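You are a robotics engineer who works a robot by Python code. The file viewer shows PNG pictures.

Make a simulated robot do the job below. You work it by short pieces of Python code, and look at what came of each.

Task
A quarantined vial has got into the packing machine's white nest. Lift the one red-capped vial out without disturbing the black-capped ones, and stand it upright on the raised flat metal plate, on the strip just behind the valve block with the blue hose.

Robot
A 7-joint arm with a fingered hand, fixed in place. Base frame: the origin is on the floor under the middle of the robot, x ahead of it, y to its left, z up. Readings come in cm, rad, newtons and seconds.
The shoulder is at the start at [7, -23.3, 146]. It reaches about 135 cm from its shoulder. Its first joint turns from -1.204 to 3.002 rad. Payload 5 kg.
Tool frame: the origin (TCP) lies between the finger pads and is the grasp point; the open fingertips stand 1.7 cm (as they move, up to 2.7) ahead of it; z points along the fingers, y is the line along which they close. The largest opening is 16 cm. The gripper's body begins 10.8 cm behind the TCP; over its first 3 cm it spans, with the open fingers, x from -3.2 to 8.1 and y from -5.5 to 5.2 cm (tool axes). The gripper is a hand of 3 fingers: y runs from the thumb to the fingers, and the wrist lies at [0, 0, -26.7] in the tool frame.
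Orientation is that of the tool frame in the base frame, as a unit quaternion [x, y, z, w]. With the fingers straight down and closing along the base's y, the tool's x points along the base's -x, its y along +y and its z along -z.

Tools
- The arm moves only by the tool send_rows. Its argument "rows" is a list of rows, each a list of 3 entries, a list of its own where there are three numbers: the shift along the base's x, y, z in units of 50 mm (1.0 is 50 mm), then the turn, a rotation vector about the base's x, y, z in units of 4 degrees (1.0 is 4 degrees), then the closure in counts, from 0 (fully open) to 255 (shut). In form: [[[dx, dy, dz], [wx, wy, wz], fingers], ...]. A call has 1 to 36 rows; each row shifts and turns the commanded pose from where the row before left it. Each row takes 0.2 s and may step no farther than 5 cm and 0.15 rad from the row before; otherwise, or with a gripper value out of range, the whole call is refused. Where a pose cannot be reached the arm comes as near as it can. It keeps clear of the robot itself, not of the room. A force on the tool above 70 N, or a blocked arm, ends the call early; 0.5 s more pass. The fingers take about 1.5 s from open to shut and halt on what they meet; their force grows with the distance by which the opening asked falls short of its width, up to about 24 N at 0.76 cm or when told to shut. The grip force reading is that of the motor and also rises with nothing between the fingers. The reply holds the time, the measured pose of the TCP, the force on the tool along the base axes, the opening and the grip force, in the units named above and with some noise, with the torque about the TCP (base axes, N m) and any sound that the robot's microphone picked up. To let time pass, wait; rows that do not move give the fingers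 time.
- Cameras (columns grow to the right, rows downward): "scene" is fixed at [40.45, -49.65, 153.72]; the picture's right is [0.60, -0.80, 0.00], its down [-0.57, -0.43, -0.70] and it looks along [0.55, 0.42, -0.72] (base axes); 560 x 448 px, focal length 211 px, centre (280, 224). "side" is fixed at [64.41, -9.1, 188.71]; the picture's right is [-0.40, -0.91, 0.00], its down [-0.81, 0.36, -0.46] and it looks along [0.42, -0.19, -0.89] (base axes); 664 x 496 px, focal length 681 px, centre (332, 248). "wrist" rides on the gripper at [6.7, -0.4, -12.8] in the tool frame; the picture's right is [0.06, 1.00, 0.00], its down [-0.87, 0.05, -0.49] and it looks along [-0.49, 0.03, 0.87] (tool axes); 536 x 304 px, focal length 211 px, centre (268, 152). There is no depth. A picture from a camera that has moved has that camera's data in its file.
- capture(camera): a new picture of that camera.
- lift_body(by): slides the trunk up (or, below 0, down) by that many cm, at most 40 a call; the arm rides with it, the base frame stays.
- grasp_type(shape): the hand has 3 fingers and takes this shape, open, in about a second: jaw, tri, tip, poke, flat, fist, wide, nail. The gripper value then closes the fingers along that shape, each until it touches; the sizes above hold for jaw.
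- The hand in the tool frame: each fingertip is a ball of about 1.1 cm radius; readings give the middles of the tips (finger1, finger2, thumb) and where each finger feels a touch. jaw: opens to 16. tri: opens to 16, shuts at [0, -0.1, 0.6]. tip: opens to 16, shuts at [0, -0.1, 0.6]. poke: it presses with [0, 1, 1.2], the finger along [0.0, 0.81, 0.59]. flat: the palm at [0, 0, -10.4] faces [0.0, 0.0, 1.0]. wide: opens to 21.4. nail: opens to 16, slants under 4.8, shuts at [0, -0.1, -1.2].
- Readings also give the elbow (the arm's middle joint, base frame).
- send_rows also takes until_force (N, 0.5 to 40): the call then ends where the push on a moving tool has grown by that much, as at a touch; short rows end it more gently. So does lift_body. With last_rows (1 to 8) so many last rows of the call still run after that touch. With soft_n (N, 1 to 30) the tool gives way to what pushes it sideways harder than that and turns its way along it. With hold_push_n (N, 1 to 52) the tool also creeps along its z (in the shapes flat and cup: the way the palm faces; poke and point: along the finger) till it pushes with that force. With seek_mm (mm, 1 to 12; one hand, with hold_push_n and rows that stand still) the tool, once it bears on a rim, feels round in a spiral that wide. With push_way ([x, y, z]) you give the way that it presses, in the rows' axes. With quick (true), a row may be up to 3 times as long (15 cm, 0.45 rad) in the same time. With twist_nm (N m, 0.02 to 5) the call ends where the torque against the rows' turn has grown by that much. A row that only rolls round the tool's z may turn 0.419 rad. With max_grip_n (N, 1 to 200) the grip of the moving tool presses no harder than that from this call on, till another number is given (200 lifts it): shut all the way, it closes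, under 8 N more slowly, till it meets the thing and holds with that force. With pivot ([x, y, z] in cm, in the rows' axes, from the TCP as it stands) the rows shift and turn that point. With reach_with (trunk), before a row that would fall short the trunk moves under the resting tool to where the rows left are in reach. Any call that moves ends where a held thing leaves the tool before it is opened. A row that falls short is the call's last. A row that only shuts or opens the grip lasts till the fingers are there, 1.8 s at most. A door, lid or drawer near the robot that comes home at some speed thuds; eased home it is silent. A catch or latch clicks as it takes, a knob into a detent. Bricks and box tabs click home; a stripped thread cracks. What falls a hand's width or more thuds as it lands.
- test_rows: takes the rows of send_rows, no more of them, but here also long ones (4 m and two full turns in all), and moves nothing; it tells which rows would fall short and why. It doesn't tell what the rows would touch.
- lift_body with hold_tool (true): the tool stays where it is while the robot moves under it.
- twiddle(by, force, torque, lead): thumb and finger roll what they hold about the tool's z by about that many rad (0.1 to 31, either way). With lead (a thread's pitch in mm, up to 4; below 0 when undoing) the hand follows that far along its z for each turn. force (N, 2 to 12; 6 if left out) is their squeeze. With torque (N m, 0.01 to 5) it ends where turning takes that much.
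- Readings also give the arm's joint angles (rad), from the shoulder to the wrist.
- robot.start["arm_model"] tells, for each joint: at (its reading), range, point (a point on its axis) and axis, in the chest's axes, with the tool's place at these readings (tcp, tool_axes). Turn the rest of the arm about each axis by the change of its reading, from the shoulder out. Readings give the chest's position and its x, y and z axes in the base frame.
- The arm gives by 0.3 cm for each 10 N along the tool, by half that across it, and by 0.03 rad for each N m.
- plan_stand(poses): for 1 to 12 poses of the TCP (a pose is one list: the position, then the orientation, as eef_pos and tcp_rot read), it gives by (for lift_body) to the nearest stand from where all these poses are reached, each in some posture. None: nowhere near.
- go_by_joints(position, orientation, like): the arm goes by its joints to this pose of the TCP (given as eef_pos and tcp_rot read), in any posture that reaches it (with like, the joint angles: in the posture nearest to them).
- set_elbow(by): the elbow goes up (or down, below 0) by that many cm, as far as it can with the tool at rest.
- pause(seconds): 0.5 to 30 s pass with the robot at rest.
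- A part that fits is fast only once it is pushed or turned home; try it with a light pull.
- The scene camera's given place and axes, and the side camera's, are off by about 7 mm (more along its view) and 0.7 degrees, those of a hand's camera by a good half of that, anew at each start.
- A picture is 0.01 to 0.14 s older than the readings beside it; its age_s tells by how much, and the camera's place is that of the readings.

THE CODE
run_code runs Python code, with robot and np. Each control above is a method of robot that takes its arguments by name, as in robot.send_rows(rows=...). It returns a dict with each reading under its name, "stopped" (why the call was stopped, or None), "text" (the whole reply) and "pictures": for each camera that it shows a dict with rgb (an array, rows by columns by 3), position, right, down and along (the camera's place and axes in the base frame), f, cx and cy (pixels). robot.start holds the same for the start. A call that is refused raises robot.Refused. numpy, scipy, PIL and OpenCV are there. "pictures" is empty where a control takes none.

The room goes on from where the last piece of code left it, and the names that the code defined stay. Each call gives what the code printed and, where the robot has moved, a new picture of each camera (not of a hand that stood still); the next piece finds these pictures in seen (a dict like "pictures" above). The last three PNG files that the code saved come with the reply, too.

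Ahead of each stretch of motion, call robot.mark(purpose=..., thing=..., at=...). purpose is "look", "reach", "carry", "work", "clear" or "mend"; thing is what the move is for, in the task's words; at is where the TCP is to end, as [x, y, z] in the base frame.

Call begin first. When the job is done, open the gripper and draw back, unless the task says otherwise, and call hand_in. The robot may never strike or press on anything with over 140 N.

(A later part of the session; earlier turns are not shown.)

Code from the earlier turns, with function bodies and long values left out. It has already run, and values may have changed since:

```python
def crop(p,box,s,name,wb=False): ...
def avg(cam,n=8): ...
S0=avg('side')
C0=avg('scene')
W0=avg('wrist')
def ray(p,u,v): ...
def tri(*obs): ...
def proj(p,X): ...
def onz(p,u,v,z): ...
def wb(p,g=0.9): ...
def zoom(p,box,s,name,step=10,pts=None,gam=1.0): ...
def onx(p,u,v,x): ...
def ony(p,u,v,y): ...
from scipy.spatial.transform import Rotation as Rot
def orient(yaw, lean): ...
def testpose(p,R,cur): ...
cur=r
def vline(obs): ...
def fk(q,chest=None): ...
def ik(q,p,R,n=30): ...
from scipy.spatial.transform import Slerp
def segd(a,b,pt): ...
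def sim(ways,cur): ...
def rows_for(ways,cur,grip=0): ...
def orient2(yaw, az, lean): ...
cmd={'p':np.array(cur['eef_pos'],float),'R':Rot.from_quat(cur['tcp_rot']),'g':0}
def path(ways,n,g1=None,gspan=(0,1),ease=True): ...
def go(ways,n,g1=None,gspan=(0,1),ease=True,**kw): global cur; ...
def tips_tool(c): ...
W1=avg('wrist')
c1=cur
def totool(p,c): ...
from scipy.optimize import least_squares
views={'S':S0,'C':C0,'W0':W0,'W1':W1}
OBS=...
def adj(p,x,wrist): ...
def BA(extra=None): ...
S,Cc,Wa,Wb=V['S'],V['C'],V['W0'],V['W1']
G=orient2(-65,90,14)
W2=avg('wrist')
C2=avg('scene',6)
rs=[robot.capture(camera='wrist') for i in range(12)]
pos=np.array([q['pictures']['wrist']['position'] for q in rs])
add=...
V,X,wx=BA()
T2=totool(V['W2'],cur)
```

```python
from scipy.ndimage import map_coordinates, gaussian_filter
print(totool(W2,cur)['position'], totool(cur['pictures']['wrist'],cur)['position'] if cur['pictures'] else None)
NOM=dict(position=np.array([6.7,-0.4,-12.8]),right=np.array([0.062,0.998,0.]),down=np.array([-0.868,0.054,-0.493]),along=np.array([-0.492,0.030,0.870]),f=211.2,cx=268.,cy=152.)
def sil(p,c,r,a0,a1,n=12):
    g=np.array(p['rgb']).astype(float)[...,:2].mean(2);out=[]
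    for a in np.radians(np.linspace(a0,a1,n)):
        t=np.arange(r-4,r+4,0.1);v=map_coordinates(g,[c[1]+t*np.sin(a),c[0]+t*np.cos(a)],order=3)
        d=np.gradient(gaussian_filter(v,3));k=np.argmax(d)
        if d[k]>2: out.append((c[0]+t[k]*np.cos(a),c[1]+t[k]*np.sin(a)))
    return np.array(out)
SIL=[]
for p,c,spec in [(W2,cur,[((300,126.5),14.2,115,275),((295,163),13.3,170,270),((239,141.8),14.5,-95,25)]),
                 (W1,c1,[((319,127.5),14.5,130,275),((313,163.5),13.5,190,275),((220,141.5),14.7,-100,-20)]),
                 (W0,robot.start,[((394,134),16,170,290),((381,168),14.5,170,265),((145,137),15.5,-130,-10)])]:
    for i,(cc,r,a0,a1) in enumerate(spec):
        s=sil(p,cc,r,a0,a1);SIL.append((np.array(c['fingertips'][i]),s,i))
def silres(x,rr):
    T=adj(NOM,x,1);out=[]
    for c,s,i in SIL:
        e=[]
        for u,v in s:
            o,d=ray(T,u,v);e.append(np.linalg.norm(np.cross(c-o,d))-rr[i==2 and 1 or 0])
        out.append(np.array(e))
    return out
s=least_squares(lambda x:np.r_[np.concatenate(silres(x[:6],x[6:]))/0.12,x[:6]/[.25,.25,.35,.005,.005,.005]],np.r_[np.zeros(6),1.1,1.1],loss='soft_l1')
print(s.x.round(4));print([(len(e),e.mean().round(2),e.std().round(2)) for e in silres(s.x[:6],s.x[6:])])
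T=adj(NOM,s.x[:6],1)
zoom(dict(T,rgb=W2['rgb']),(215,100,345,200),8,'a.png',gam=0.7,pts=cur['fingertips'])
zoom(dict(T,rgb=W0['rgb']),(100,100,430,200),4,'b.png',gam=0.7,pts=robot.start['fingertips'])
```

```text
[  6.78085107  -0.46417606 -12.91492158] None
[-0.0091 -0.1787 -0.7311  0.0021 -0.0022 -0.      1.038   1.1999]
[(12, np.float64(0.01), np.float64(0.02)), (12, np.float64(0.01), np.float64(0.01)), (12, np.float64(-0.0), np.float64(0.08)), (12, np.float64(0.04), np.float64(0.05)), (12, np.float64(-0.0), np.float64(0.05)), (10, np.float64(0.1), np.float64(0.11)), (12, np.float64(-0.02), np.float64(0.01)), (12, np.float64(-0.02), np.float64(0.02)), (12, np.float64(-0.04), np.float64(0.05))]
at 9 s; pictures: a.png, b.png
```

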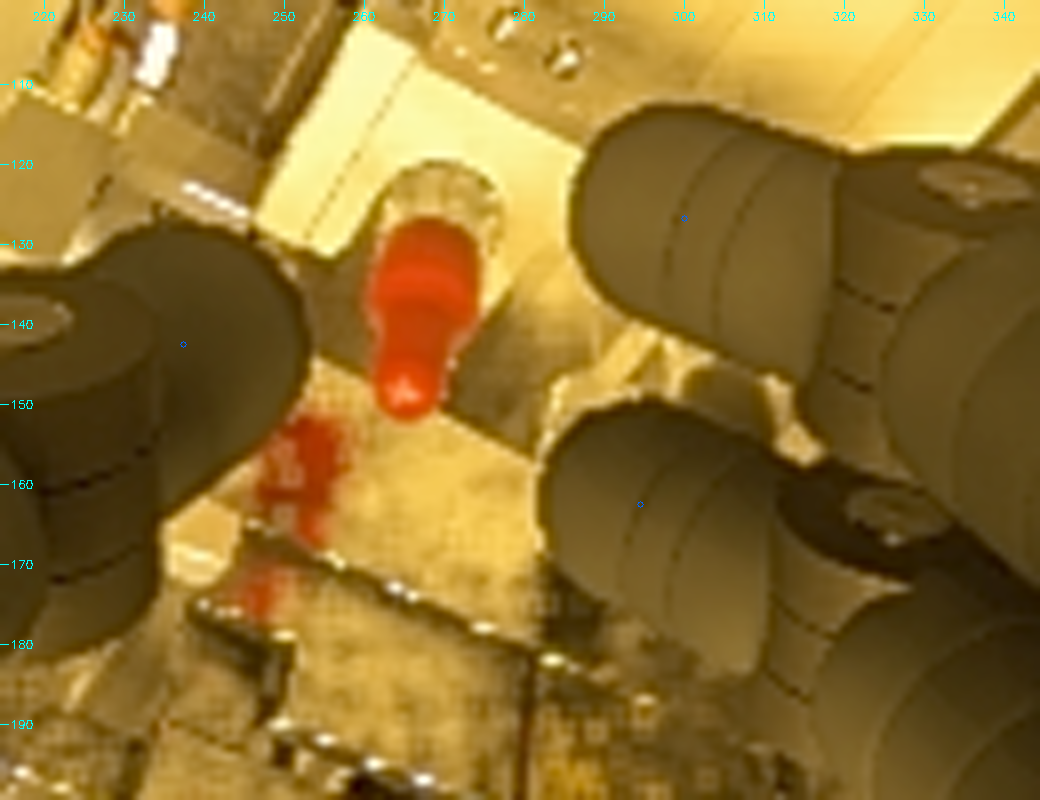

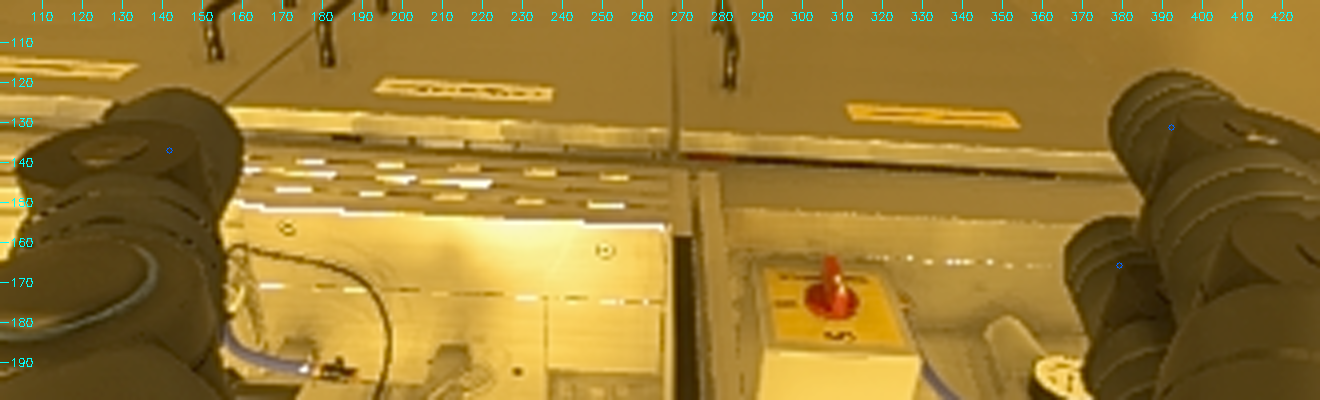

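```python
def BA2(show=()):
    names=list(OBS);wv=[k for k in views if k[0]=='W']
    X0=np.array([tri(*[(views[k],*uv) for k,uv in OBS[n].items()])[0] for n in names])
    nc=18+6*len(wv)+5
    def cams(x):
        V={'S':adj(S0,x[:6],0),'C':adj(C0,x[6:12],0)}
        for i,k in enumerate(wv): V[k]=adj(views[k],x[12:18]+x[18+6*i:24+6*i],1)
        return V
    def res(x):
        V=cams(x);X=x[nc:].reshape(-1,3);r=[]
        for n,Xp in zip(names,X):
            for k,uv in OBS[n].items(): r+=list((proj(V[k],Xp)-uv)/0.4)
        sg=np.r_[[.4,.4,.7,.008,.008,.008]*2,[.25,.25,.5,.005,.005,.005],[.07,.07,.07,.002,.002,.002]*len(wv),.1,.1,.04,.04,.04]
        y=x[12:18].copy();y[:3]+=x[nc-3:nc]
        return np.r_[r,x[:nc]/sg,np.concatenate(silres(y,1.1+x[nc-5:nc-3]))/0.12]
    s=least_squares(res,np.r_[np.zeros(nc),X0.ravel()],loss='soft_l1')
    V=cams(s.x);X=dict(zip(names,s.x[nc:].reshape(-1,3)))
    np.set_printoptions(suppress=True)
    print('cam',s.x[:nc-5].reshape(-1,6).round(4),s.x[nc-5:nc].round(2))
    for n in show: print(n,X[n].round(2),{k:(proj(V[k],X[n])-uv).round(1).tolist() for k,uv in OBS[n].items()})
    y=s.x[12:18].copy();y[:3]+=s.x[nc-3:nc]
    return V,X,s.x[12:18],y
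V,X,wx,wy=BA2(['redtop','holeBR','cornBR','hBL','hFL','bright','upfront','nestr','nestc','g1','g2','g3','gtop','fitscrew','lowscrew','knob','brk','gs3'])
S,Cc,Wa,Wb,Wc=V['S'],V['C'],V['W0'],V['W1'],V['W2']
T=adj(NOM,wy,1)
print('thumb mid',[onx(T,148,165,x) for x in (1.3,1.6)],'distal',[onx(T,215,139.5,x) for x in (1.0,1.2)])
print('f1 mid',[onx(T,391,153.5,x) for x in (2.6,2.8)],'distal',[onx(T,336.5,122.5,x) for x in (2.4,2.6)])
print('f2 distal',[onx(T,326.5,163.5,x) for x in (-0.6,-0.4)])
o=X['redtop']
print('gate edge in W2 for y planes')
for y in (-39.7,-40.0,-40.3):
    print(y,'top edge',[ony(Wc,u,v,y) for u,v in [(245,165),(283,182)]],'W1',[ony(Wb,u,v,y) for u,v in [(273,177.5),(289,185.5)]],'S',[ony(S,u,v,y) for u,v in [(429,214),(418,197)]])
    print('   bottom edge',[ony(Wc,u,v,y) for u,v in [(254,144),(281,157)]],'W1',[ony(Wb,u,v,y) for u,v in [(267,156.5),(283,165)]],'S',[ony(S,u,v,y) for u,v in [(427,234),(419,219)]])
    print('   upper edge',[ony(Wc,u,v,y) for u,v in [(249,190),(287,203)]],'W1',[ony(Wb,u,v,y) for u,v in [(279,195),(314,213.5)]],'S',[ony(S,u,v,y) for u,v in [(423,191),(406,164.5)]])
print('black',onz(S,396.5,195.3,o[2]))
print('blk chain',tri((Wc,506,133),(Cc,346.5,170)))
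ax=[o+[0,0,-k] for k in range(0,7)]
zoom(Wc,(240,110,300,170),16,'a.png',pts=ax,gam=0.8,step=5)
```

```text
cam [[-0.2354  0.1247  0.655  -0.0049 -0.0018  0.0065]
 [ 0.0485  0.0551  0.9874 -0.0044 -0.0036  0.0024]
 [-0.0666 -0.0727 -0.7469  0.0085  0.0013  0.0016]
 [ 0.0041 -0.0266  0.0123  0.0012  0.0007  0.0005]
 [-0.0374  0.0029 -0.0396  0.0002  0.0007  0.0011]
 [ 0.0492  0.0308  0.0108 -0.0009 -0.0005 -0.0008]] [-0.06  0.1  -0.01 -0.    0.  ]
redtop [103.38 -38.33 104.34] {'S': [0.4, 0.6], 'C': [-0.3, -0.1], 'W0': [0.1, 0.0], 'W1': [0.1, -0.1], 'W2': [0.2, 0.4]}
holeBR [112.56 -15.01  94.34] {'S': [-0.0, 0.2], 'W1': [0.0, 0.1]}
cornBR [114.17 -19.66  94.32] {'S': [0.0, -0.0], 'W1': [-0.0, -0.0]}
hBL [112.81  -2.41  93.86] {'S': [-0.0, -0.0], 'W0': [-0.0, -0.0]}
hFL [102.03  -2.4   93.98] {'S': [0.1, 0.0], 'W0': [0.1, 0.1]}
bright [101.85 -40.38 106.31] {'S': [-0.1, 0.1], 'W1': [-0.2, 0.2], 'W2': [0.1, -0.1]}
upfront [106.59 -40.41 108.  ] {'S': [-0.5, -0.1], 'W1': [-0.8, 0.8], 'W2': [0.0, -0.3]}
nestr [102.24 -39.75 100.68] {'S': [-0.1, -0.2], 'W1': [-0.4, 0.4], 'W2': [0.0, -0.7]}
nestc [101.3  -36.29 100.32] {'S': [0.4, 0.3], 'W1': [0.6, 0.1]}
g1 [103.66 -35.5  100.18] {'S': [0.1, 0.1], 'W1': [0.2, -0.1], 'W2': [-0.0, 0.1]}
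g2 [102.71 -35.35 100.47] {'S': [-0.1, -0.1], 'W1': [0.0, -0.3], 'W2': [-0.1, 0.1]}
g3 [107.1  -35.26 100.77] {'S': [-0.1, -0.0], 'W1': [-0.1, 0.0]}
gtop [101.45 -40.75 111.74] {'S': [0.6, 0.3], 'W1': [0.7, 0.1]}
fitscrew [104.29 -40.58 113.92] {'S': [-0.1, -0.1], 'W1': [-0.2, -0.7], 'W2': [0.0, 0.3]}
lowscrew [104.3  -40.92 111.79] {'S': [0.0, 0.1], 'W1': [0.0, 0.4], 'W2': [0.0, -0.2]}
knob [ 98.28 -12.26 108.77] {'S': [-0.1, -0.1], 'C': [0.0, -0.2], 'W0': [-0.1, -0.4]}
brk [ 99.91 -22.89 104.22] {'S': [0.0, -0.5], 'W1': [-0.1, -0.2]}
gs3 [100.14 -42.38 108.76] {'S': [0.1, 0.1], 'W1': [0.1, 0.2], 'W0': [-0.1, -0.0], 'W2': [0.0, -0.1]}
thumb mid [array([ 1.3 , -5.88, -4.85]), array([ 1.6 , -5.6 , -5.29])] distal [array([ 1.  , -3.5 , -1.13]), array([ 1.2 , -3.4 , -1.53])]
f1 mid [array([ 2.6,  5.6, -4.8]), array([ 2.8 ,  5.33, -5.18])] distal [array([ 2.4 ,  4.3 , -0.52]), array([ 2.6 ,  4.1 , -1.06])]
f2 distal [array([-0.6 ,  4.18, -0.76]), array([-0.4 ,  4.06, -1.09])]
gate edge in W2 for y planes
-39.7 top edge [array([102.18, -39.7 , 106.29]), array([106.37, -39.7 , 106.27])] W1 [array([102. , -39.7, 106.4]), array([104.8 , -39.7 , 106.25])] S [array([101.74, -39.7 , 107.55]), array([104.91, -39.7 , 107.25])]
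   bottom edge [array([102.5 , -39.7 , 102.89]), array([105.86, -39.7 , 102.88])] W1 [array([100.96, -39.7 , 103.08]), array([103.93, -39.7 , 102.87])] S [array([101.11, -39.7 , 102.87]), array([103.63, -39.7 , 103.13])]
   upper edge [array([103.13, -39.7 , 108.84]), array([106.97, -39.7 , 108.51])] W1 [array([102.92, -39.7 , 108.74]), array([109.08, -39.7 , 108.82])] S [array([104.1, -39.7, 110. ]), array([109.05, -39.7 , 109.64])]
-40.0 top edge [array([102.25, -40.  , 106.  ]), array([106.53, -40.  , 105.97])] W1 [array([102.25, -40.  , 106.05]), array([105.1, -40. , 105.9])] S [array([102.1 , -40.  , 106.77]), array([105.3 , -40.  , 106.46])]
   bottom edge [array([102.57, -40.  , 102.53]), array([106.  , -40.  , 102.52])] W1 [array([101.19, -40.  , 102.67]), array([104.22, -40.  , 102.45])] S [array([101.47, -40.  , 102.03]), array([104.01, -40.  , 102.3 ])]
   upper edge [array([103.22, -40.  , 108.6 ]), array([107.14, -40.  , 108.26])] W1 [array([103.19, -40.  , 108.44]), array([109.47, -40.  , 108.52])] S [array([104.48, -40.  , 109.24]), array([109.48, -40.  , 108.87])]
-40.3 top edge [array([102.31, -40.3 , 105.71]), array([106.68, -40.3 , 105.68])] W1 [array([102.5 , -40.3 , 105.69]), array([105.41, -40.3 , 105.54])] S [array([102.46, -40.3 , 105.98]), array([105.69, -40.3 , 105.67])]
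   bottom edge [array([102.65, -40.3 , 102.16]), array([106.14, -40.3 , 102.16])] W1 [array([101.42, -40.3 , 102.25]), array([104.5 , -40.3 , 102.03])] S [array([101.82, -40.3 , 101.2 ]), array([104.39, -40.3 , 101.47])]
   upper edge [array([103.31, -40.3 , 108.36]), array([107.31, -40.3 , 108.02])] W1 [array([103.46, -40.3 , 108.13]), array([109.86, -40.3 , 108.21])] S [array([104.87, -40.3 , 108.48]), array([109.92, -40.3 , 108.1 ])]
black [107.88 -38.12 104.34]
blk chain (array([115.6 , -26.02, 106.96]), [0.02, 0.02])
at 9 s; pictures: a.png
```

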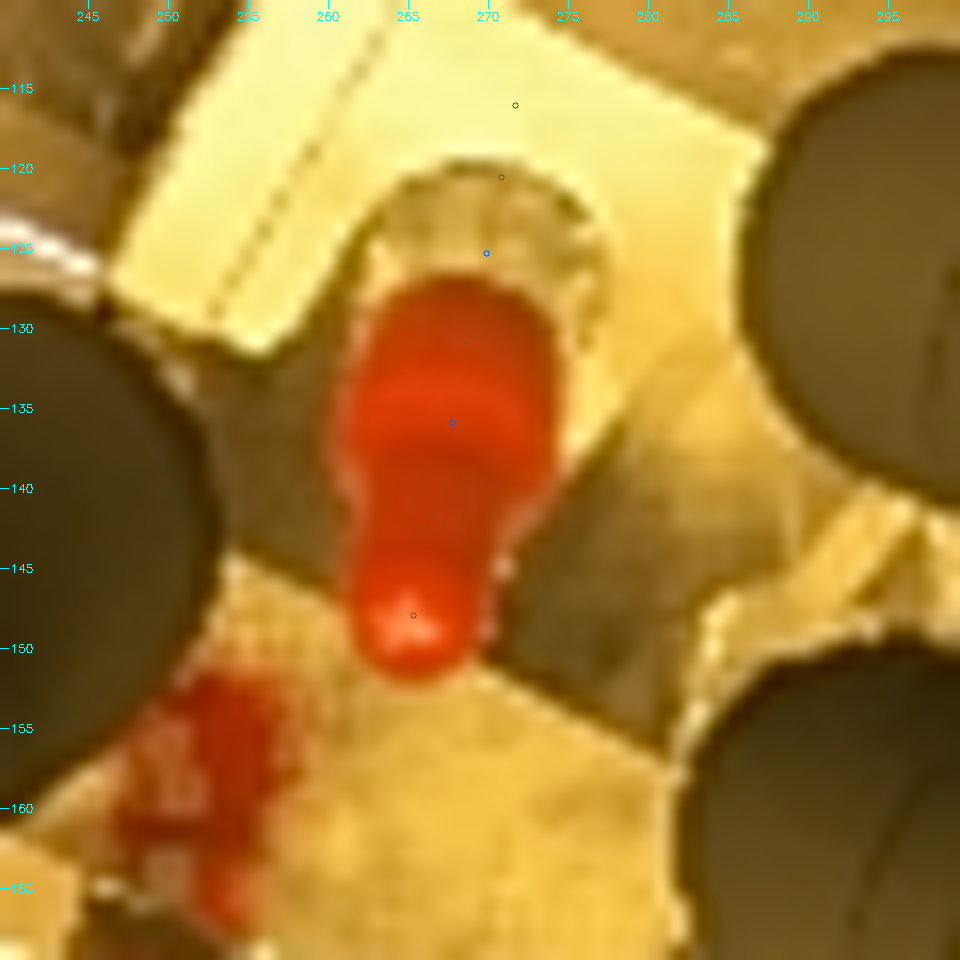

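```python
print('W1 f1 distal',onx(T,357,126,2.6),'f2',onx(T,345,166,-0.4),'mid',onx(T,411,158,2.75),'thumb',onx(T,195,141,1.2),onx(T,126,170,1.5))
print('W0 f1 distal',onx(T,413,133,2.6),'mid',onx(T,438,166,2.75),'thumb',onx(T,126,138,1.2),onx(T,115,175,1.5))
for nm,p,u,v in [('W2',Wc,254,165),('W1',Wb,270.5,173)]:
    m=onz(p,u,v,o[2]);print('mirror',nm,m,(m[1]+o[1])/2)
for nm,p,u,v in [('W2',Wc,252.5,156),('W0',Wa,63,212)]:
    m=onx(p,u,v,o[0]);print('mirror',nm,m,(m[1]+o[1])/2)
zoom(Wb,(255,140,325,220),12,'a.png',gam=0.9,step=5)
zoom(dict(S,rgb=S0['rgb']),(400,180,450,250),15,'b.png',gam=0.9,step=5)
zoom(Wa,(45,190,90,235),20,'c.png',gam=0.9,step=5)
```

```text
W1 f1 distal [ 2.6   5.24 -1.46] f2 [-0.4   5.28 -1.29] mid [ 2.75  6.13 -5.41] thumb [ 1.2  -4.53 -1.88] [ 1.5  -6.42 -5.62]
W0 f1 distal [ 2.6   8.34 -2.08] mid [ 2.75  6.93 -5.99] thumb [ 1.2  -8.59 -1.97] [ 1.5  -6.65 -6.02]
mirror W2 [103.46 -41.14 104.34] -39.73433018829237
mirror W1 [102.6  -40.95 104.34] -39.63933018829237
mirror W2 [103.38 -42.43 101.74] -40.37933018829237
mirror W0 [103.38 -42.14 102.58] -40.23433018829237
at 9 s; pictures: a.png, b.png, c.png
```

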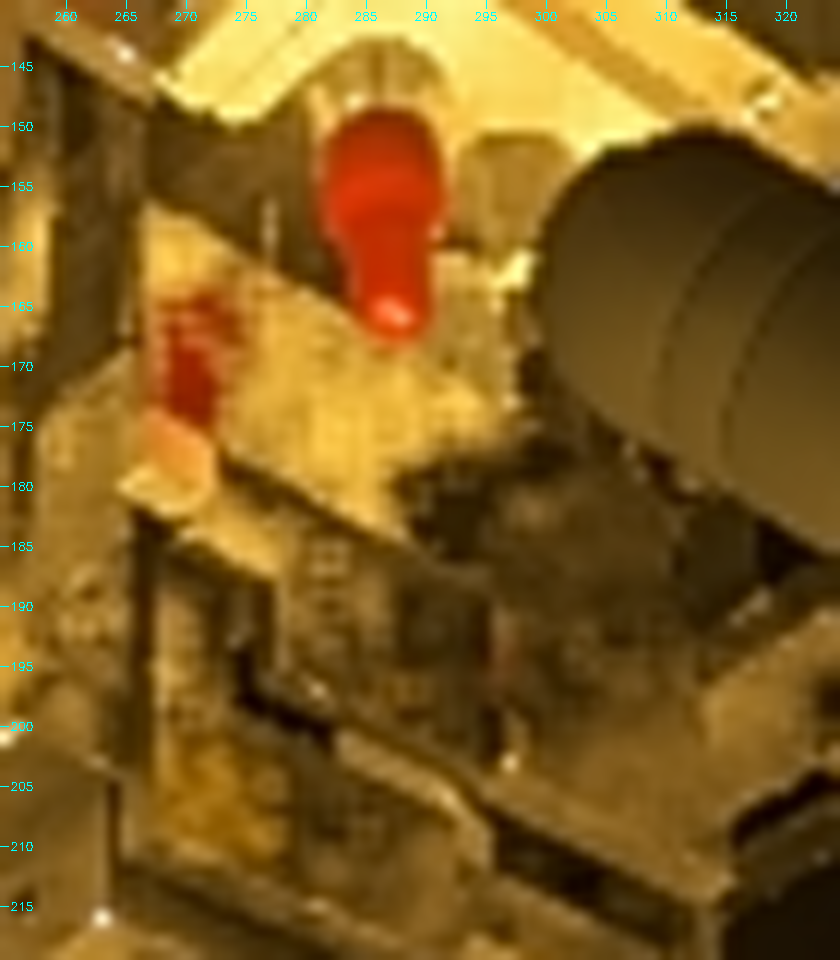

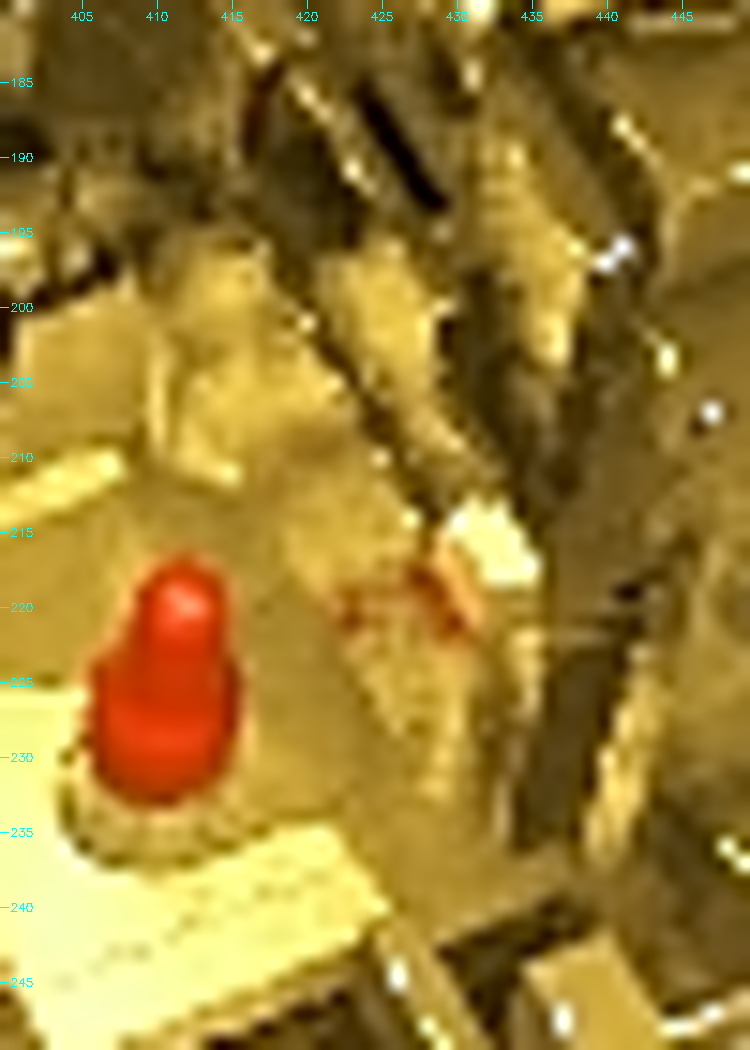

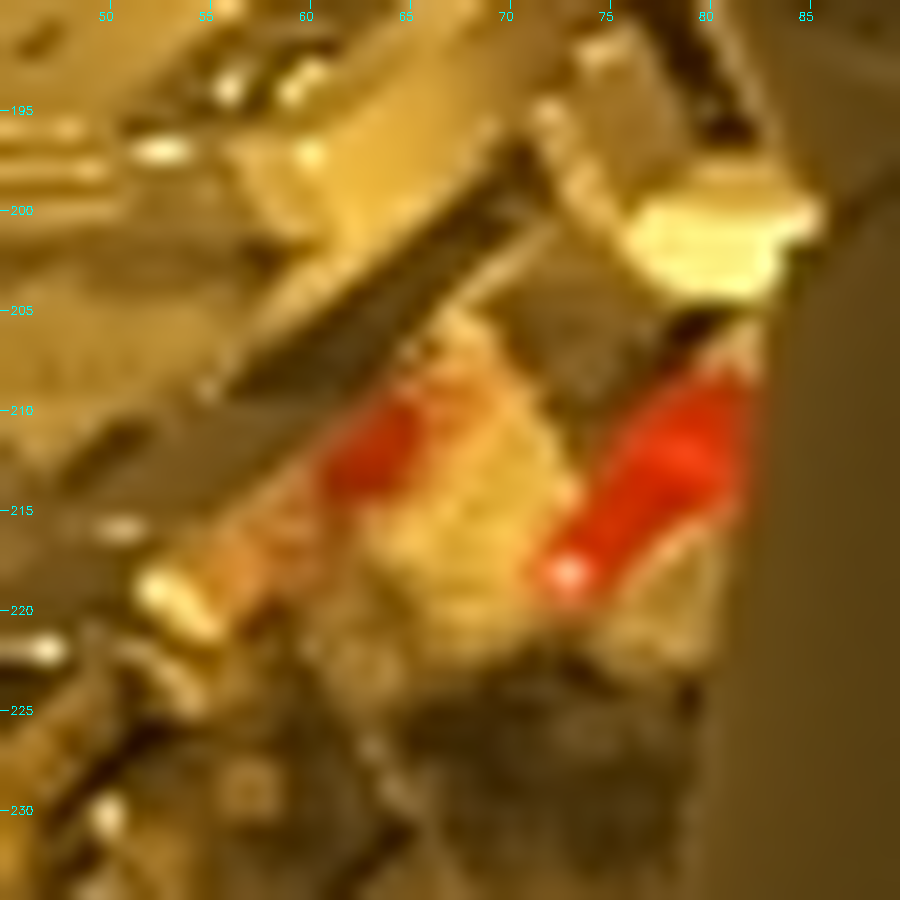

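```python
print('bottom corner',tri((S,428,233),(Wb,266.5,156),(Wa,67.5,205)))
for y in (-40.0,-40.2,-40.4): print(y,[ony(S,u,v,y) for u,v in [(427,214),(420,201)]],ony(Wc,264,173,y))
vial=np.array([103.38,-38.33]);blk=np.array([107.92,-38.25])
def boxd(P,lo,hi):
    q=np.maximum(np.array(lo)-P,P-np.array(hi));return np.linalg.norm(np.maximum(q,0),axis=1)+np.minimum(q.max(1),0)
def cyld(P,c,r,z0,z1):
    q=np.c_[np.linalg.norm(P[:,:2]-c,axis=1)-r,np.maximum(z0-P[:,2],P[:,2]-z1)];return np.linalg.norm(np.maximum(q,0),axis=1)+np.minimum(q.max(1),0)
def viald(P,c):
    top=np.linalg.norm(P-np.c_[np.tile(c,(len(P),1)),np.clip(P[:,2],102.8,104.34)],axis=1)-0.46
    return np.minimum(top,cyld(P,c,0.75,97,102.9))
ENV={'gate':lambda P:np.minimum(boxd(P,[101.5,-45,101.8],[110,-40.15,106.4]),boxd(P,[101.4,-45,100],[110,-40.35,108.3])),
 'post':lambda P:np.minimum(boxd(P,[101.4,-45,97],[110,-40.7,111.9]),boxd(P,[100,-46,100],[102,-41.6,109.5])),
 'fit':lambda P:boxd(P,[103.5,-45,111],[109,-40.3,114.8]),
 'block':lambda P:boxd(P,[97.4,-41,98],[99.1,-39.5,103.6]),
 'nest':lambda P:boxd(P,[100.8,-40,95],[110.5,-30,100.8]),
 'black':lambda P:viald(P,blk)}
def hand(w,w1=None):
    def finger(x,w):
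        yt=1.1+w/2;s=np.radians(48+(2.16-w)*2.9)
        tip=np.array([x,yt,0.62]);dj=tip+2.55*np.array([0,np.sin(s),-np.cos(s)]);mj=np.array([x,5.4+(w-2.16)*0.25,-5.1]);b=np.array([x,3.6,-11.5])
        return [(tip,dj,1.08,1.15),(dj,mj,1.2,1.35),(mj,b,1.4,1.5)]
    yt=-1.17-w/2;s=np.radians(30+(2.16-w)*3.7)
    tip=np.array([0,yt,0.47]);dj=tip+2.35*np.array([0,-np.sin(s),-np.cos(s)]);mj=np.array([0,-5.7-(w-2.16)*0.25,-5.15]);b=np.array([0,-3.6,-11.5])
    L=finger(1.5,w if w1 is None else w1)+finger(-1.5,w)+[(tip,dj,1.2,1.25),(dj,mj,1.3,1.55),(mj,b,1.6,1.7)]
    L+=[(np.array([0,-2.3,-13.5]),np.array([0,2.3,-13.5]),3.3,3.3),(np.array([6.9,-1.5,-12.6]),np.array([6.9,1.2,-12.6]),1.7,1.7)]
    t=np.linspace(0,1,9)
    return np.vstack([a+(b-a)*t[:,None] for a,b,_,_ in L]),np.concatenate([r0+(r1-r0)*t for _,_,r0,r1 in L])
def grasp_pose(th,lean,zg,rc,cfg='B'):
    D=1.08+1.2+2*rc;gap=np.sqrt(D*D-1.5**2-0.15**2);w=gap-2.27
    fx=-1.5 if cfg=='B' else 1.5
    f=np.array([fx,1.1+w/2,0.62]);t=np.array([0,-1.17-w/2,0.47]);u=(f-t)/D;c=t+u*(1.2+rc)
    a=np.radians(th);ub=np.array([np.cos(a),np.sin(a),0])*(1 if cfg=='B' else -1)
    zt=np.array([0,0,1.])-u*u[2];zt/=np.linalg.norm(zt)
    l=np.radians(lean);zb=-np.array([-np.sin(a)*np.sin(l),np.cos(a)*np.sin(l),np.cos(l)])
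    R=Rot.from_matrix(np.array([ub,zb,np.cross(ub,zb)]).T@np.array([u,zt,np.cross(u,zt)]))
    return np.r_[vial,zg]-R.apply(c),R,w,c
def clear(p,R,w,env=ENV):
    Pn,rn=hand(w);Pn=p+R.apply(Pn);return {k:round(float((f(Pn)-rn).min()),2) for k,f in env.items()}
for cfg in 'BA':
  for zg,rc in [(103.9,0.46),(102.4,0.73)]:
    for lean in (10,20,30,40):
        best=[]
        for th in range(-10,24,2):
            p,R,w,c=grasp_pose(th,lean,zg,rc,cfg);a=clear(p,R,w+0.6);b=clear(p,R,w)
            best.append((min(min(a.values()),min(b.values())),th,a,b['black']))
        print(cfg,zg,lean,round(w,2),max(best,key=lambda q:q[0]))
```

```text
bottom corner (array([101.19, -40.12, 102.5 ]), [0.18, 0.02, 0.18])
-40.0 [array([102.52, -40.  , 106.11]), array([104.67, -40.  , 106.34])] [104.33 -40.   105.92]
-40.2 [array([102.76, -40.2 , 105.58]), array([104.92, -40.2 , 105.81])] [104.4  -40.2  105.73]
-40.4 [array([103.  , -40.4 , 105.05]), array([105.18, -40.4 , 105.28])] [104.47 -40.4  105.53]
B 103.9 10 0.55 (0.36, 2, {'gate': 0.36, 'post': 0.85, 'fit': 2.45, 'block': 1.1, 'nest': 1.48, 'black': 0.39}, 0.42)
B 103.9 20 0.55 (0.42, 2, {'gate': 0.42, 'post': 0.97, 'fit': 4.15, 'block': 1.17, 'nest': 1.02, 'black': 0.44}, 0.48)
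B 103.9 30 0.55 (0.43, 2, {'gate': 0.43, 'post': 0.97, 'fit': 4.64, 'block': 1.23, 'nest': 0.58, 'black': 0.49}, 0.54)
B 103.9 40 0.55 (0.19, -4, {'gate': 0.64, 'post': 1.19, 'fit': 5.17, 'block': 1.41, 'nest': 0.19, 'black': 0.19}, 0.22)
B 102.4 10 1.15 (-0.01, 6, {'gate': 0.3, 'post': 0.8, 'fit': 1.87, 'block': 0.05, 'nest': -0.01, 'black': 0.04}, 0.1)
B 102.4 20 1.15 (-0.5, -4, {'gate': 0.69, 'post': 1.22, 'fit': 4.01, 'block': 0.63, 'nest': -0.5, 'black': -0.38}, -0.32)
B 102.4 30 1.15 (-0.95, -10, {'gate': 0.49, 'post': 1.04, 'fit': 5.16, 'block': 1.15, 'nest': -0.95, 'black': -0.63}, -0.54)
B 102.4 40 1.15 (-1.35, -10, {'gate': 0.48, 'post': 1.03, 'fit': 6.35, 'block': 1.3, 'nest': -1.35, 'black': -0.71}, -0.66)
A 103.9 10 0.55 (0.32, 16, {'gate': 0.38, 'post': 0.93, 'fit': 1.25, 'block': 1.05, 'nest': 1.48, 'black': 0.34}, 0.47)
A 103.9 20 0.55 (0.39, 12, {'gate': 0.5, 'post': 1.05, 'fit': 1.87, 'block': 1.18, 'nest': 1.02, 'black': 0.39}, 0.54)
A 103.9 30 0.55 (0.45, 10, {'gate': 0.55, 'post': 1.1, 'fit': 2.65, 'block': 1.24, 'nest': 0.58, 'black': 0.45}, 0.62)
A 103.9 40 0.55 (0.19, -8, {'gate': 0.24, 'post': 0.79, 'fit': 2.08, 'block': 1.87, 'nest': 0.19, 'black': 0.23}, 0.3)
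A 102.4 10 1.15 (-0.26, 22, {'gate': 0.07, 'post': 0.62, 'fit': -0.06, 'block': -0.22, 'nest': -0.01, 'black': -0.26}, -0.13)
A 102.4 20 1.15 (-0.5, 12, {'gate': 0.43, 'post': 0.97, 'fit': 0.51, 'block': 0.6, 'nest': -0.5, 'black': -0.42}, -0.27)
A 102.4 30 1.15 (-0.95, -10, {'gate': 0.13, 'post': 0.68, 'fit': 2.16, 'block': 1.7, 'nest': -0.95, 'black': -0.83}, -0.72)
A 102.4 40 1.15 (-1.35, -10, {'gate': 0.14, 'post': 0.69, 'fit': 3.15, 'block': 1.69, 'nest': -1.35, 'black': -0.94}, -0.8)
at 9 s; pictures: none, as the robot has not moved
```

```python
def toolpose(Wv):
    Bw=np.array([Wv['right'],Wv['down'],Wv['along']]).T;Bt=np.array([T['right'],T['down'],T['along']]).T
    R=Rot.from_matrix(Bw@np.linalg.inv(Bt));return np.array(Wv['position'])-R.apply(T['position']),R
pt,Rt=toolpose(Wc);print('vision tcp',pt.round(2),Rt.as_quat().round(4),'read',cur['eef_pos'],cur['tcp_rot'],'cmd',cmd['p'],cmd['R'].as_quat().round(4))
pg,Rg,wg,cg=grasp_pose(1,15,103.85,0.46);print(pg.round(2),Rg.as_quat().round(4),wg,cg.round(2),Rg.as_matrix().T.round(2))
pre=pg+[0,0.8,1.9]
for k in np.linspace(0,1,5):
    print(clear(pt+(pre-pt)*k,Slerp([0,1],Rot.concatenate([Rt,Rg]))(k),2.16-0.66*k))
for k in np.linspace(0,1,5): print(clear(pre+(pg-pre)*k,Rg,1.5))
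# placement check
ENV2={'bracket':lambda P:boxd(P,[96,-16.3,94],[100.3,-4.5,108.6]),'ext':lambda P:boxd(P,[96,-23.3,94],[100.3,-16,104.6]),'beam':lambda P:boxd(P,[88,4,94],[140,10,190]),'chain':lambda P:boxd(P,[115,-40,94],[125,10,108])}
for dy in (0,-10,-15):
  Rp=Rot.from_euler('z',dy,degrees=True)*Rg
  for x in (107.5,108.5):
    pp=np.array([x,-13,100.2])-Rp.apply(cg)
    ways=[(pg,Rg),(pg+[0,0.3,7],Rg),([106,-27,111],Rp),(pp+[0,0,7],Rp),(pp,Rp)]
    print(dy,x,clear(pp,Rp,2.0,ENV2),robot.test_rows(rows=rows_for(ways,cur,219))['text'].split('\n')[0])
```

```text
vision tcp [102.33 -34.68 108.66] [ 0.5325  0.8377 -0.1042  0.0616] read [102.36, -34.77, 108.56] [0.532, 0.838, -0.105, 0.062] cmd [102.5 -35.  108.5] [ 0.5333  0.8371 -0.1028  0.0655]
[102.96 -37.54 104.19] [ 0.5005  0.8555 -0.0991  0.088 ] 0.552676035254489 [-0.78  0.02  0.55] [[-0.48  0.84 -0.25]
 [ 0.87  0.48 -0.08]
 [ 0.05 -0.26 -0.96]]
{'gate': 3.56, 'post': 3.9, 'fit': 4.72, 'block': 5.06, 'nest': 5.62, 'black': 4.14}
{'gate': 3.0, 'post': 3.34, 'fit': 4.53, 'block': 4.29, 'nest': 4.98, 'black': 3.43}
{'gate': 2.33, 'post': 2.78, 'fit': 4.2, 'block': 3.57, 'nest': 4.35, 'black': 2.75}
{'gate': 1.71, 'post': 2.24, 'fit': 3.95, 'block': 2.91, 'nest': 3.72, 'black': 2.11}
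{'gate': 1.17, 'post': 1.7, 'fit': 3.78, 'block': 2.35, 'nest': 3.08, 'black': 1.52}
{'gate': 1.17, 'post': 1.7, 'fit': 3.78, 'block': 2.35, 'nest': 3.08, 'black': 1.52}
{'gate': 0.97, 'post': 1.51, 'fit': 3.88, 'block': 1.98, 'nest': 2.61, 'black': 1.19}
{'gate': 0.77, 'post': 1.31, 'fit': 4.0, 'block': 1.65, 'nest': 2.13, 'black': 0.88}
{'gate': 0.57, 'post': 1.11, 'fit': 3.64, 'block': 1.32, 'nest': 1.66, 'black': 0.58}
{'gate': 0.38, 'post': 0.91, 'fit': 3.28, 'block': 1.0, 'nest': 1.18, 'black': 0.3}
0 107.5 {'bracket': -0.03, 'ext': 1.58, 'beam': 4.9, 'chain': 1.37} every row is in reach
0 108.5 {'bracket': 0.97, 'ext': 2.17, 'beam': 4.9, 'chain': 0.37} would fall short: row 4, 5 (row 4: joint 3 at its end (1 is at the shoulder); short by 1.8 cm and 0.0 rad; another posture of the arm reaches the last pose; with reach_with the robot looks for a place from which the rows are in reach)
-10 107.5 {'bracket': -0.05, 'ext': 2.37, 'beam': 4.48, 'chain': 0.85} would fall short: row 4, 5 (row 4: joint 3 at its end (1 is at the shoulder); short by 4.8 cm and 0.0 rad; another posture of the arm reaches the last pose; with reach_with the robot looks for a place from which the rows are in reach)
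-10 108.5 {'bracket': 0.95, 'ext': 2.85, 'beam': 4.48, 'chain': -0.15} would fall short: row 4, 5 (row 4: joint 3 at its end (1 is at the shoulder); short by 7.7 cm and 0.0 rad; another posture of the arm reaches the last pose; with reach_with the robot looks for a place from which the rows are in reach)
-15 107.5 {'bracket': 0.01, 'ext': 2.81, 'beam': 4.39, 'chain': 0.65} would fall short: row 4, 5 (row 4: joint 3, 5 at its end (1 is at the shoulder); short by 8.6 cm and 0.0 rad; another posture of the arm reaches the last pose; with reach_with the robot looks for a place from which the rows are in reach)
-15 108.5 {'bracket': 1.01, 'ext': 3.27, 'beam': 4.39, 'chain': -0.35} would fall short: row 4, 5 (row 4: joint 3 at its end (1 is at the shoulder); short by 10.6 cm and 0.0 rad; another posture of the arm reaches the last pose; with reach_with the robot looks for a place from which the rows are in reach)
at 9 s; pictures: scene, wrist, side
```

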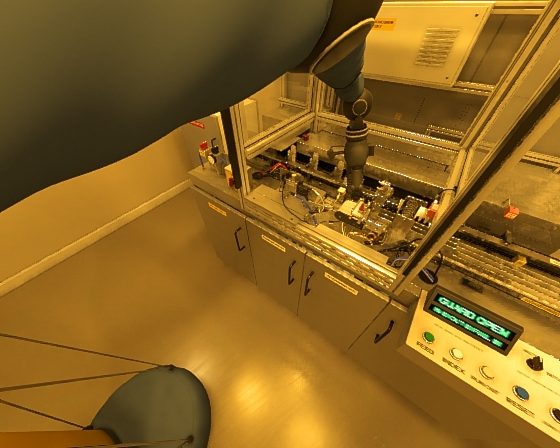

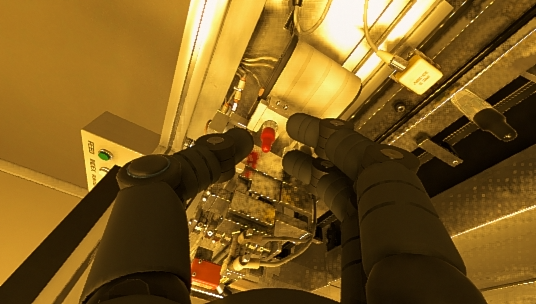

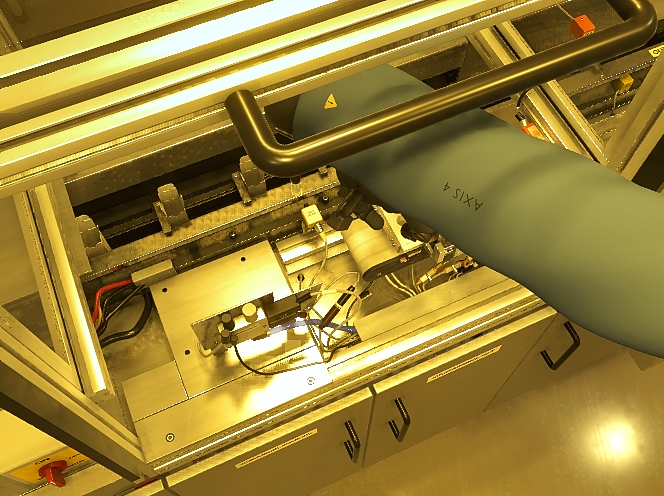

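```python
print('lug',tri((S,251,160),(Cc,340.5,162),(Wb,500,163)),'chain vial base',tri((S,297,189),(Wc,462,100)),tri((S,297,189),(Cc,344.5,183)))
ENV2={'bracket':lambda P:boxd(P,[99.6,-16.3,94],[100.2,-4.5,108.5]),'valve':lambda P:boxd(P,[96,-13.6,94],[99.6,-7,109.2]),'ext':lambda P:boxd(P,[96,-23.3,94],[100.2,-16,104.6]),'beam':lambda P:boxd(P,[88,4,94],[140,10,190])}
for lean in (6,10,15):
  pg,Rg,wg,cg=grasp_pose(1,lean,103.85,0.46);print('LEAN',lean,clear(pg,Rg,1.5))
  for dy in (0,10,20,30):
    Rp=Rot.from_euler('z',dy,degrees=True)*Rg
    for x in (108.3,):
      pp=np.array([x,-13,99.8])-Rp.apply(cg)
      ways=[(pg,Rg),(pg+[0,0.3,5],Rg),([106,-29,110],Rp),(pp+[0,0,7],Rp),(pp,Rp)]
      q=np.array(cur['joint angles']);p0=np.array(cur['eef_pos']);R0=Rot.from_quat(cur['tcp_rot'])
      for p1,R1 in ways:
          sl=Slerp([0,1],Rot.concatenate([R0,R1]))
          for t in np.linspace(0,1,6)[1:]: q,e=ik(q,p0+(np.array(p1)-p0)*t,sl(t))
          p0=np.array(p1,float);R0=R1
      print(dy,x,clear(pp,Rp,2.0,ENV2),q.round(2),robot.test_rows(rows=rows_for(ways,cur,219))['text'].split('\n')[0][:95])
```

```text
lug (array([120.73, -20.9 , 106.58]), [0.07, 0.22, 0.27]) chain vial base (array([117.02, -26.24, 100.49]), [0.03, 0.03]) (array([117.21, -26.24, 100.  ]), [0.16, 0.16])
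LEAN 6 {'gate': 0.33, 'post': 0.8, 'fit': 1.79, 'block': 0.93, 'nest': 1.62, 'black': 0.26}
0 108.3 {'bracket': 0.89, 'valve': 1.61, 'ext': 1.42, 'beam': 6.7} [ 1.56 -0.1  -2.44  0.35 -1.2   0.68  1.68] every row is in reach
10 108.3 {'bracket': 1.23, 'valve': 1.65, 'ext': 1.4, 'beam': 7.41} [ 1.6  -0.05 -2.37  0.49 -1.16  0.59  1.56] every row is in reach
20 108.3 {'bracket': 1.74, 'valve': 1.23, 'ext': 1.83, 'beam': 8.36} [ 1.63 -0.01 -2.36  0.58 -1.11  0.55  1.44] every row is in reach
30 108.3 {'bracket': 1.79, 'valve': 1.1, 'ext': 2.47, 'beam': 9.49} [ 1.65  0.02 -2.36  0.65 -1.07  0.54  1.32] every row is in reach
LEAN 10 {'gate': 0.36, 'post': 0.86, 'fit': 2.43, 'block': 0.97, 'nest': 1.43, 'black': 0.28}
0 108.3 {'bracket': 0.88, 'valve': 1.52, 'ext': 1.65, 'beam': 5.87} [ 1.55 -0.16 -2.57  0.32 -1.18  0.76  1.72] every row is in reach
10 108.3 {'bracket': 1.15, 'valve': 1.28, 'ext': 1.45, 'beam': 6.6} [ 1.59 -0.08 -2.41  0.46 -1.19  0.56  1.56] every row is in reach
20 108.3 {'bracket': 1.24, 'valve': 0.62, 'ext': 1.72, 'beam': 7.58} [ 1.63 -0.02 -2.37  0.6  -1.13  0.49  1.46] every row is in reach
30 108.3 {'bracket': 1.17, 'valve': 0.52, 'ext': 2.29, 'beam': 8.81} [ 1.66  0.02 -2.36  0.7  -1.07  0.46  1.35] every row is in reach
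LEAN 15 {'gate': 0.38, 'post': 0.91, 'fit': 3.28, 'block': 1.0, 'nest': 1.18, 'black': 0.3}
0 108.3 {'bracket': 0.87, 'valve': 1.47, 'ext': 1.98, 'beam': 4.9} [ 1.56 -0.2  -2.57  0.35 -1.14  0.84  1.81] would fall short: row 4, 5 (row 4: joint 3 at its end (1 is at the shoulder); short by 1.1 cm a
10 108.3 {'bracket': 0.67, 'valve': 1.19, 'ext': 1.57, 'beam': 5.64} [ 1.57 -0.13 -2.46  0.42 -1.22  0.54  1.56] every row is in reach
20 108.3 {'bracket': 0.43, 'valve': -0.08, 'ext': 1.61, 'beam': 6.68} [ 1.63 -0.05 -2.39  0.62 -1.15  0.43  1.49] every row is in reach
30 108.3 {'bracket': 0.27, 'valve': -0.31, 'ext': 2.05, 'beam': 7.97} [ 1.67  0.01 -2.37  0.74 -1.08  0.37  1.39] every row is in reach
at 9 s; pictures: scene, wrist, side
```

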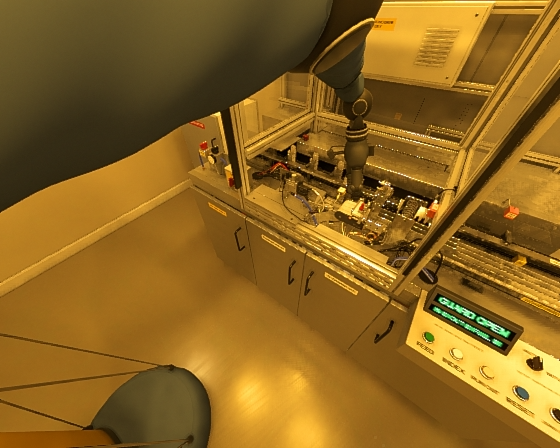

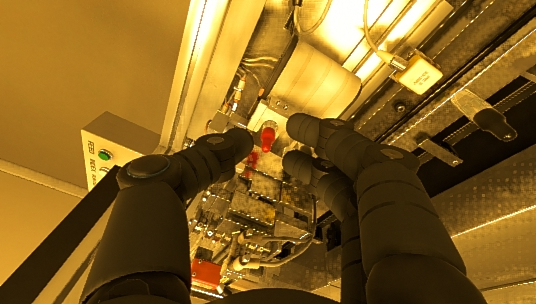

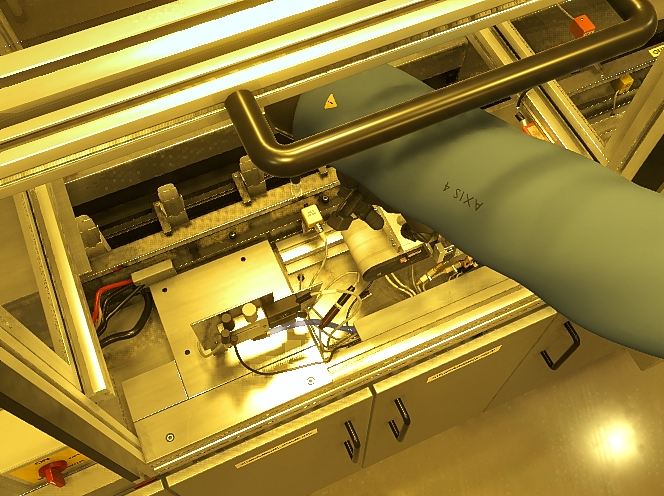

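```python
pg,Rg,wg,cg=grasp_pose(2,8,103.85,0.46)
pre=pg+[0,0.5,1.9]
cmd.update(p=(pt+np.array(cur['eef_pos']))/2,R=Rt)
robot.mark(purpose='reach',thing='red-capped vial',at=pg.round(1).tolist())
go([(pre,Rg)],8,g1=231,gspan=(0,0.3))
print('pre',pre.round(2),Rg.as_quat().round(3))
W3=avg('wrist');C3=avg('scene',6)
W3c=adj(W3,wx,1);print(toolpose(W3c)[0])
ax=[o+[0,0,-k] for k in range(0,5)]
zoom(W3c,(215,90,345,210),8,'a.png',gam=0.7,pts=ax)
zoom(C3,(330,150,410,230),12,'b.png',gam=0.7)
```

```text
time: 11.3
eef_pos: [103.0, -37.27, 106.21]
tcp_rot: [0.497, 0.864, -0.045, 0.06]
ft_force: [-0.3, -0.3, -0.5]
wrist_torque: [-0.01, 0.04, 0.01]
gripper_width: 1.52
finger_force: 0.1
shape: tip
fingertips: [[1.46, 1.7, 0.61], [-1.47, 1.72, 0.58], [-0.01, -1.82, 0.51]]
joint angles: [1.768, 0.384, -2.248, 0.934, -1.201, 0.342, 1.621]
elbow: [59.76, -41.46, 154.08]
joints allow a turn about the tool's z of: [1.571, -4.712]
trunk travel left (down, up): [-85.0, 9.0]
chest position: [0.75, -0.57, 146.0]
chest axes: [[1.0, 0.0, -0.0059], [0.0, 1.0, 0.0037], [0.0059, -0.0037, 1.0]]
pre [102.95 -37.1  106.18] [ 0.497  0.864 -0.047  0.057]
[102.89055898 -37.25668292 106.17405344]
at 11 s; pictures: scene, wrist, side, a.png, b.png
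```

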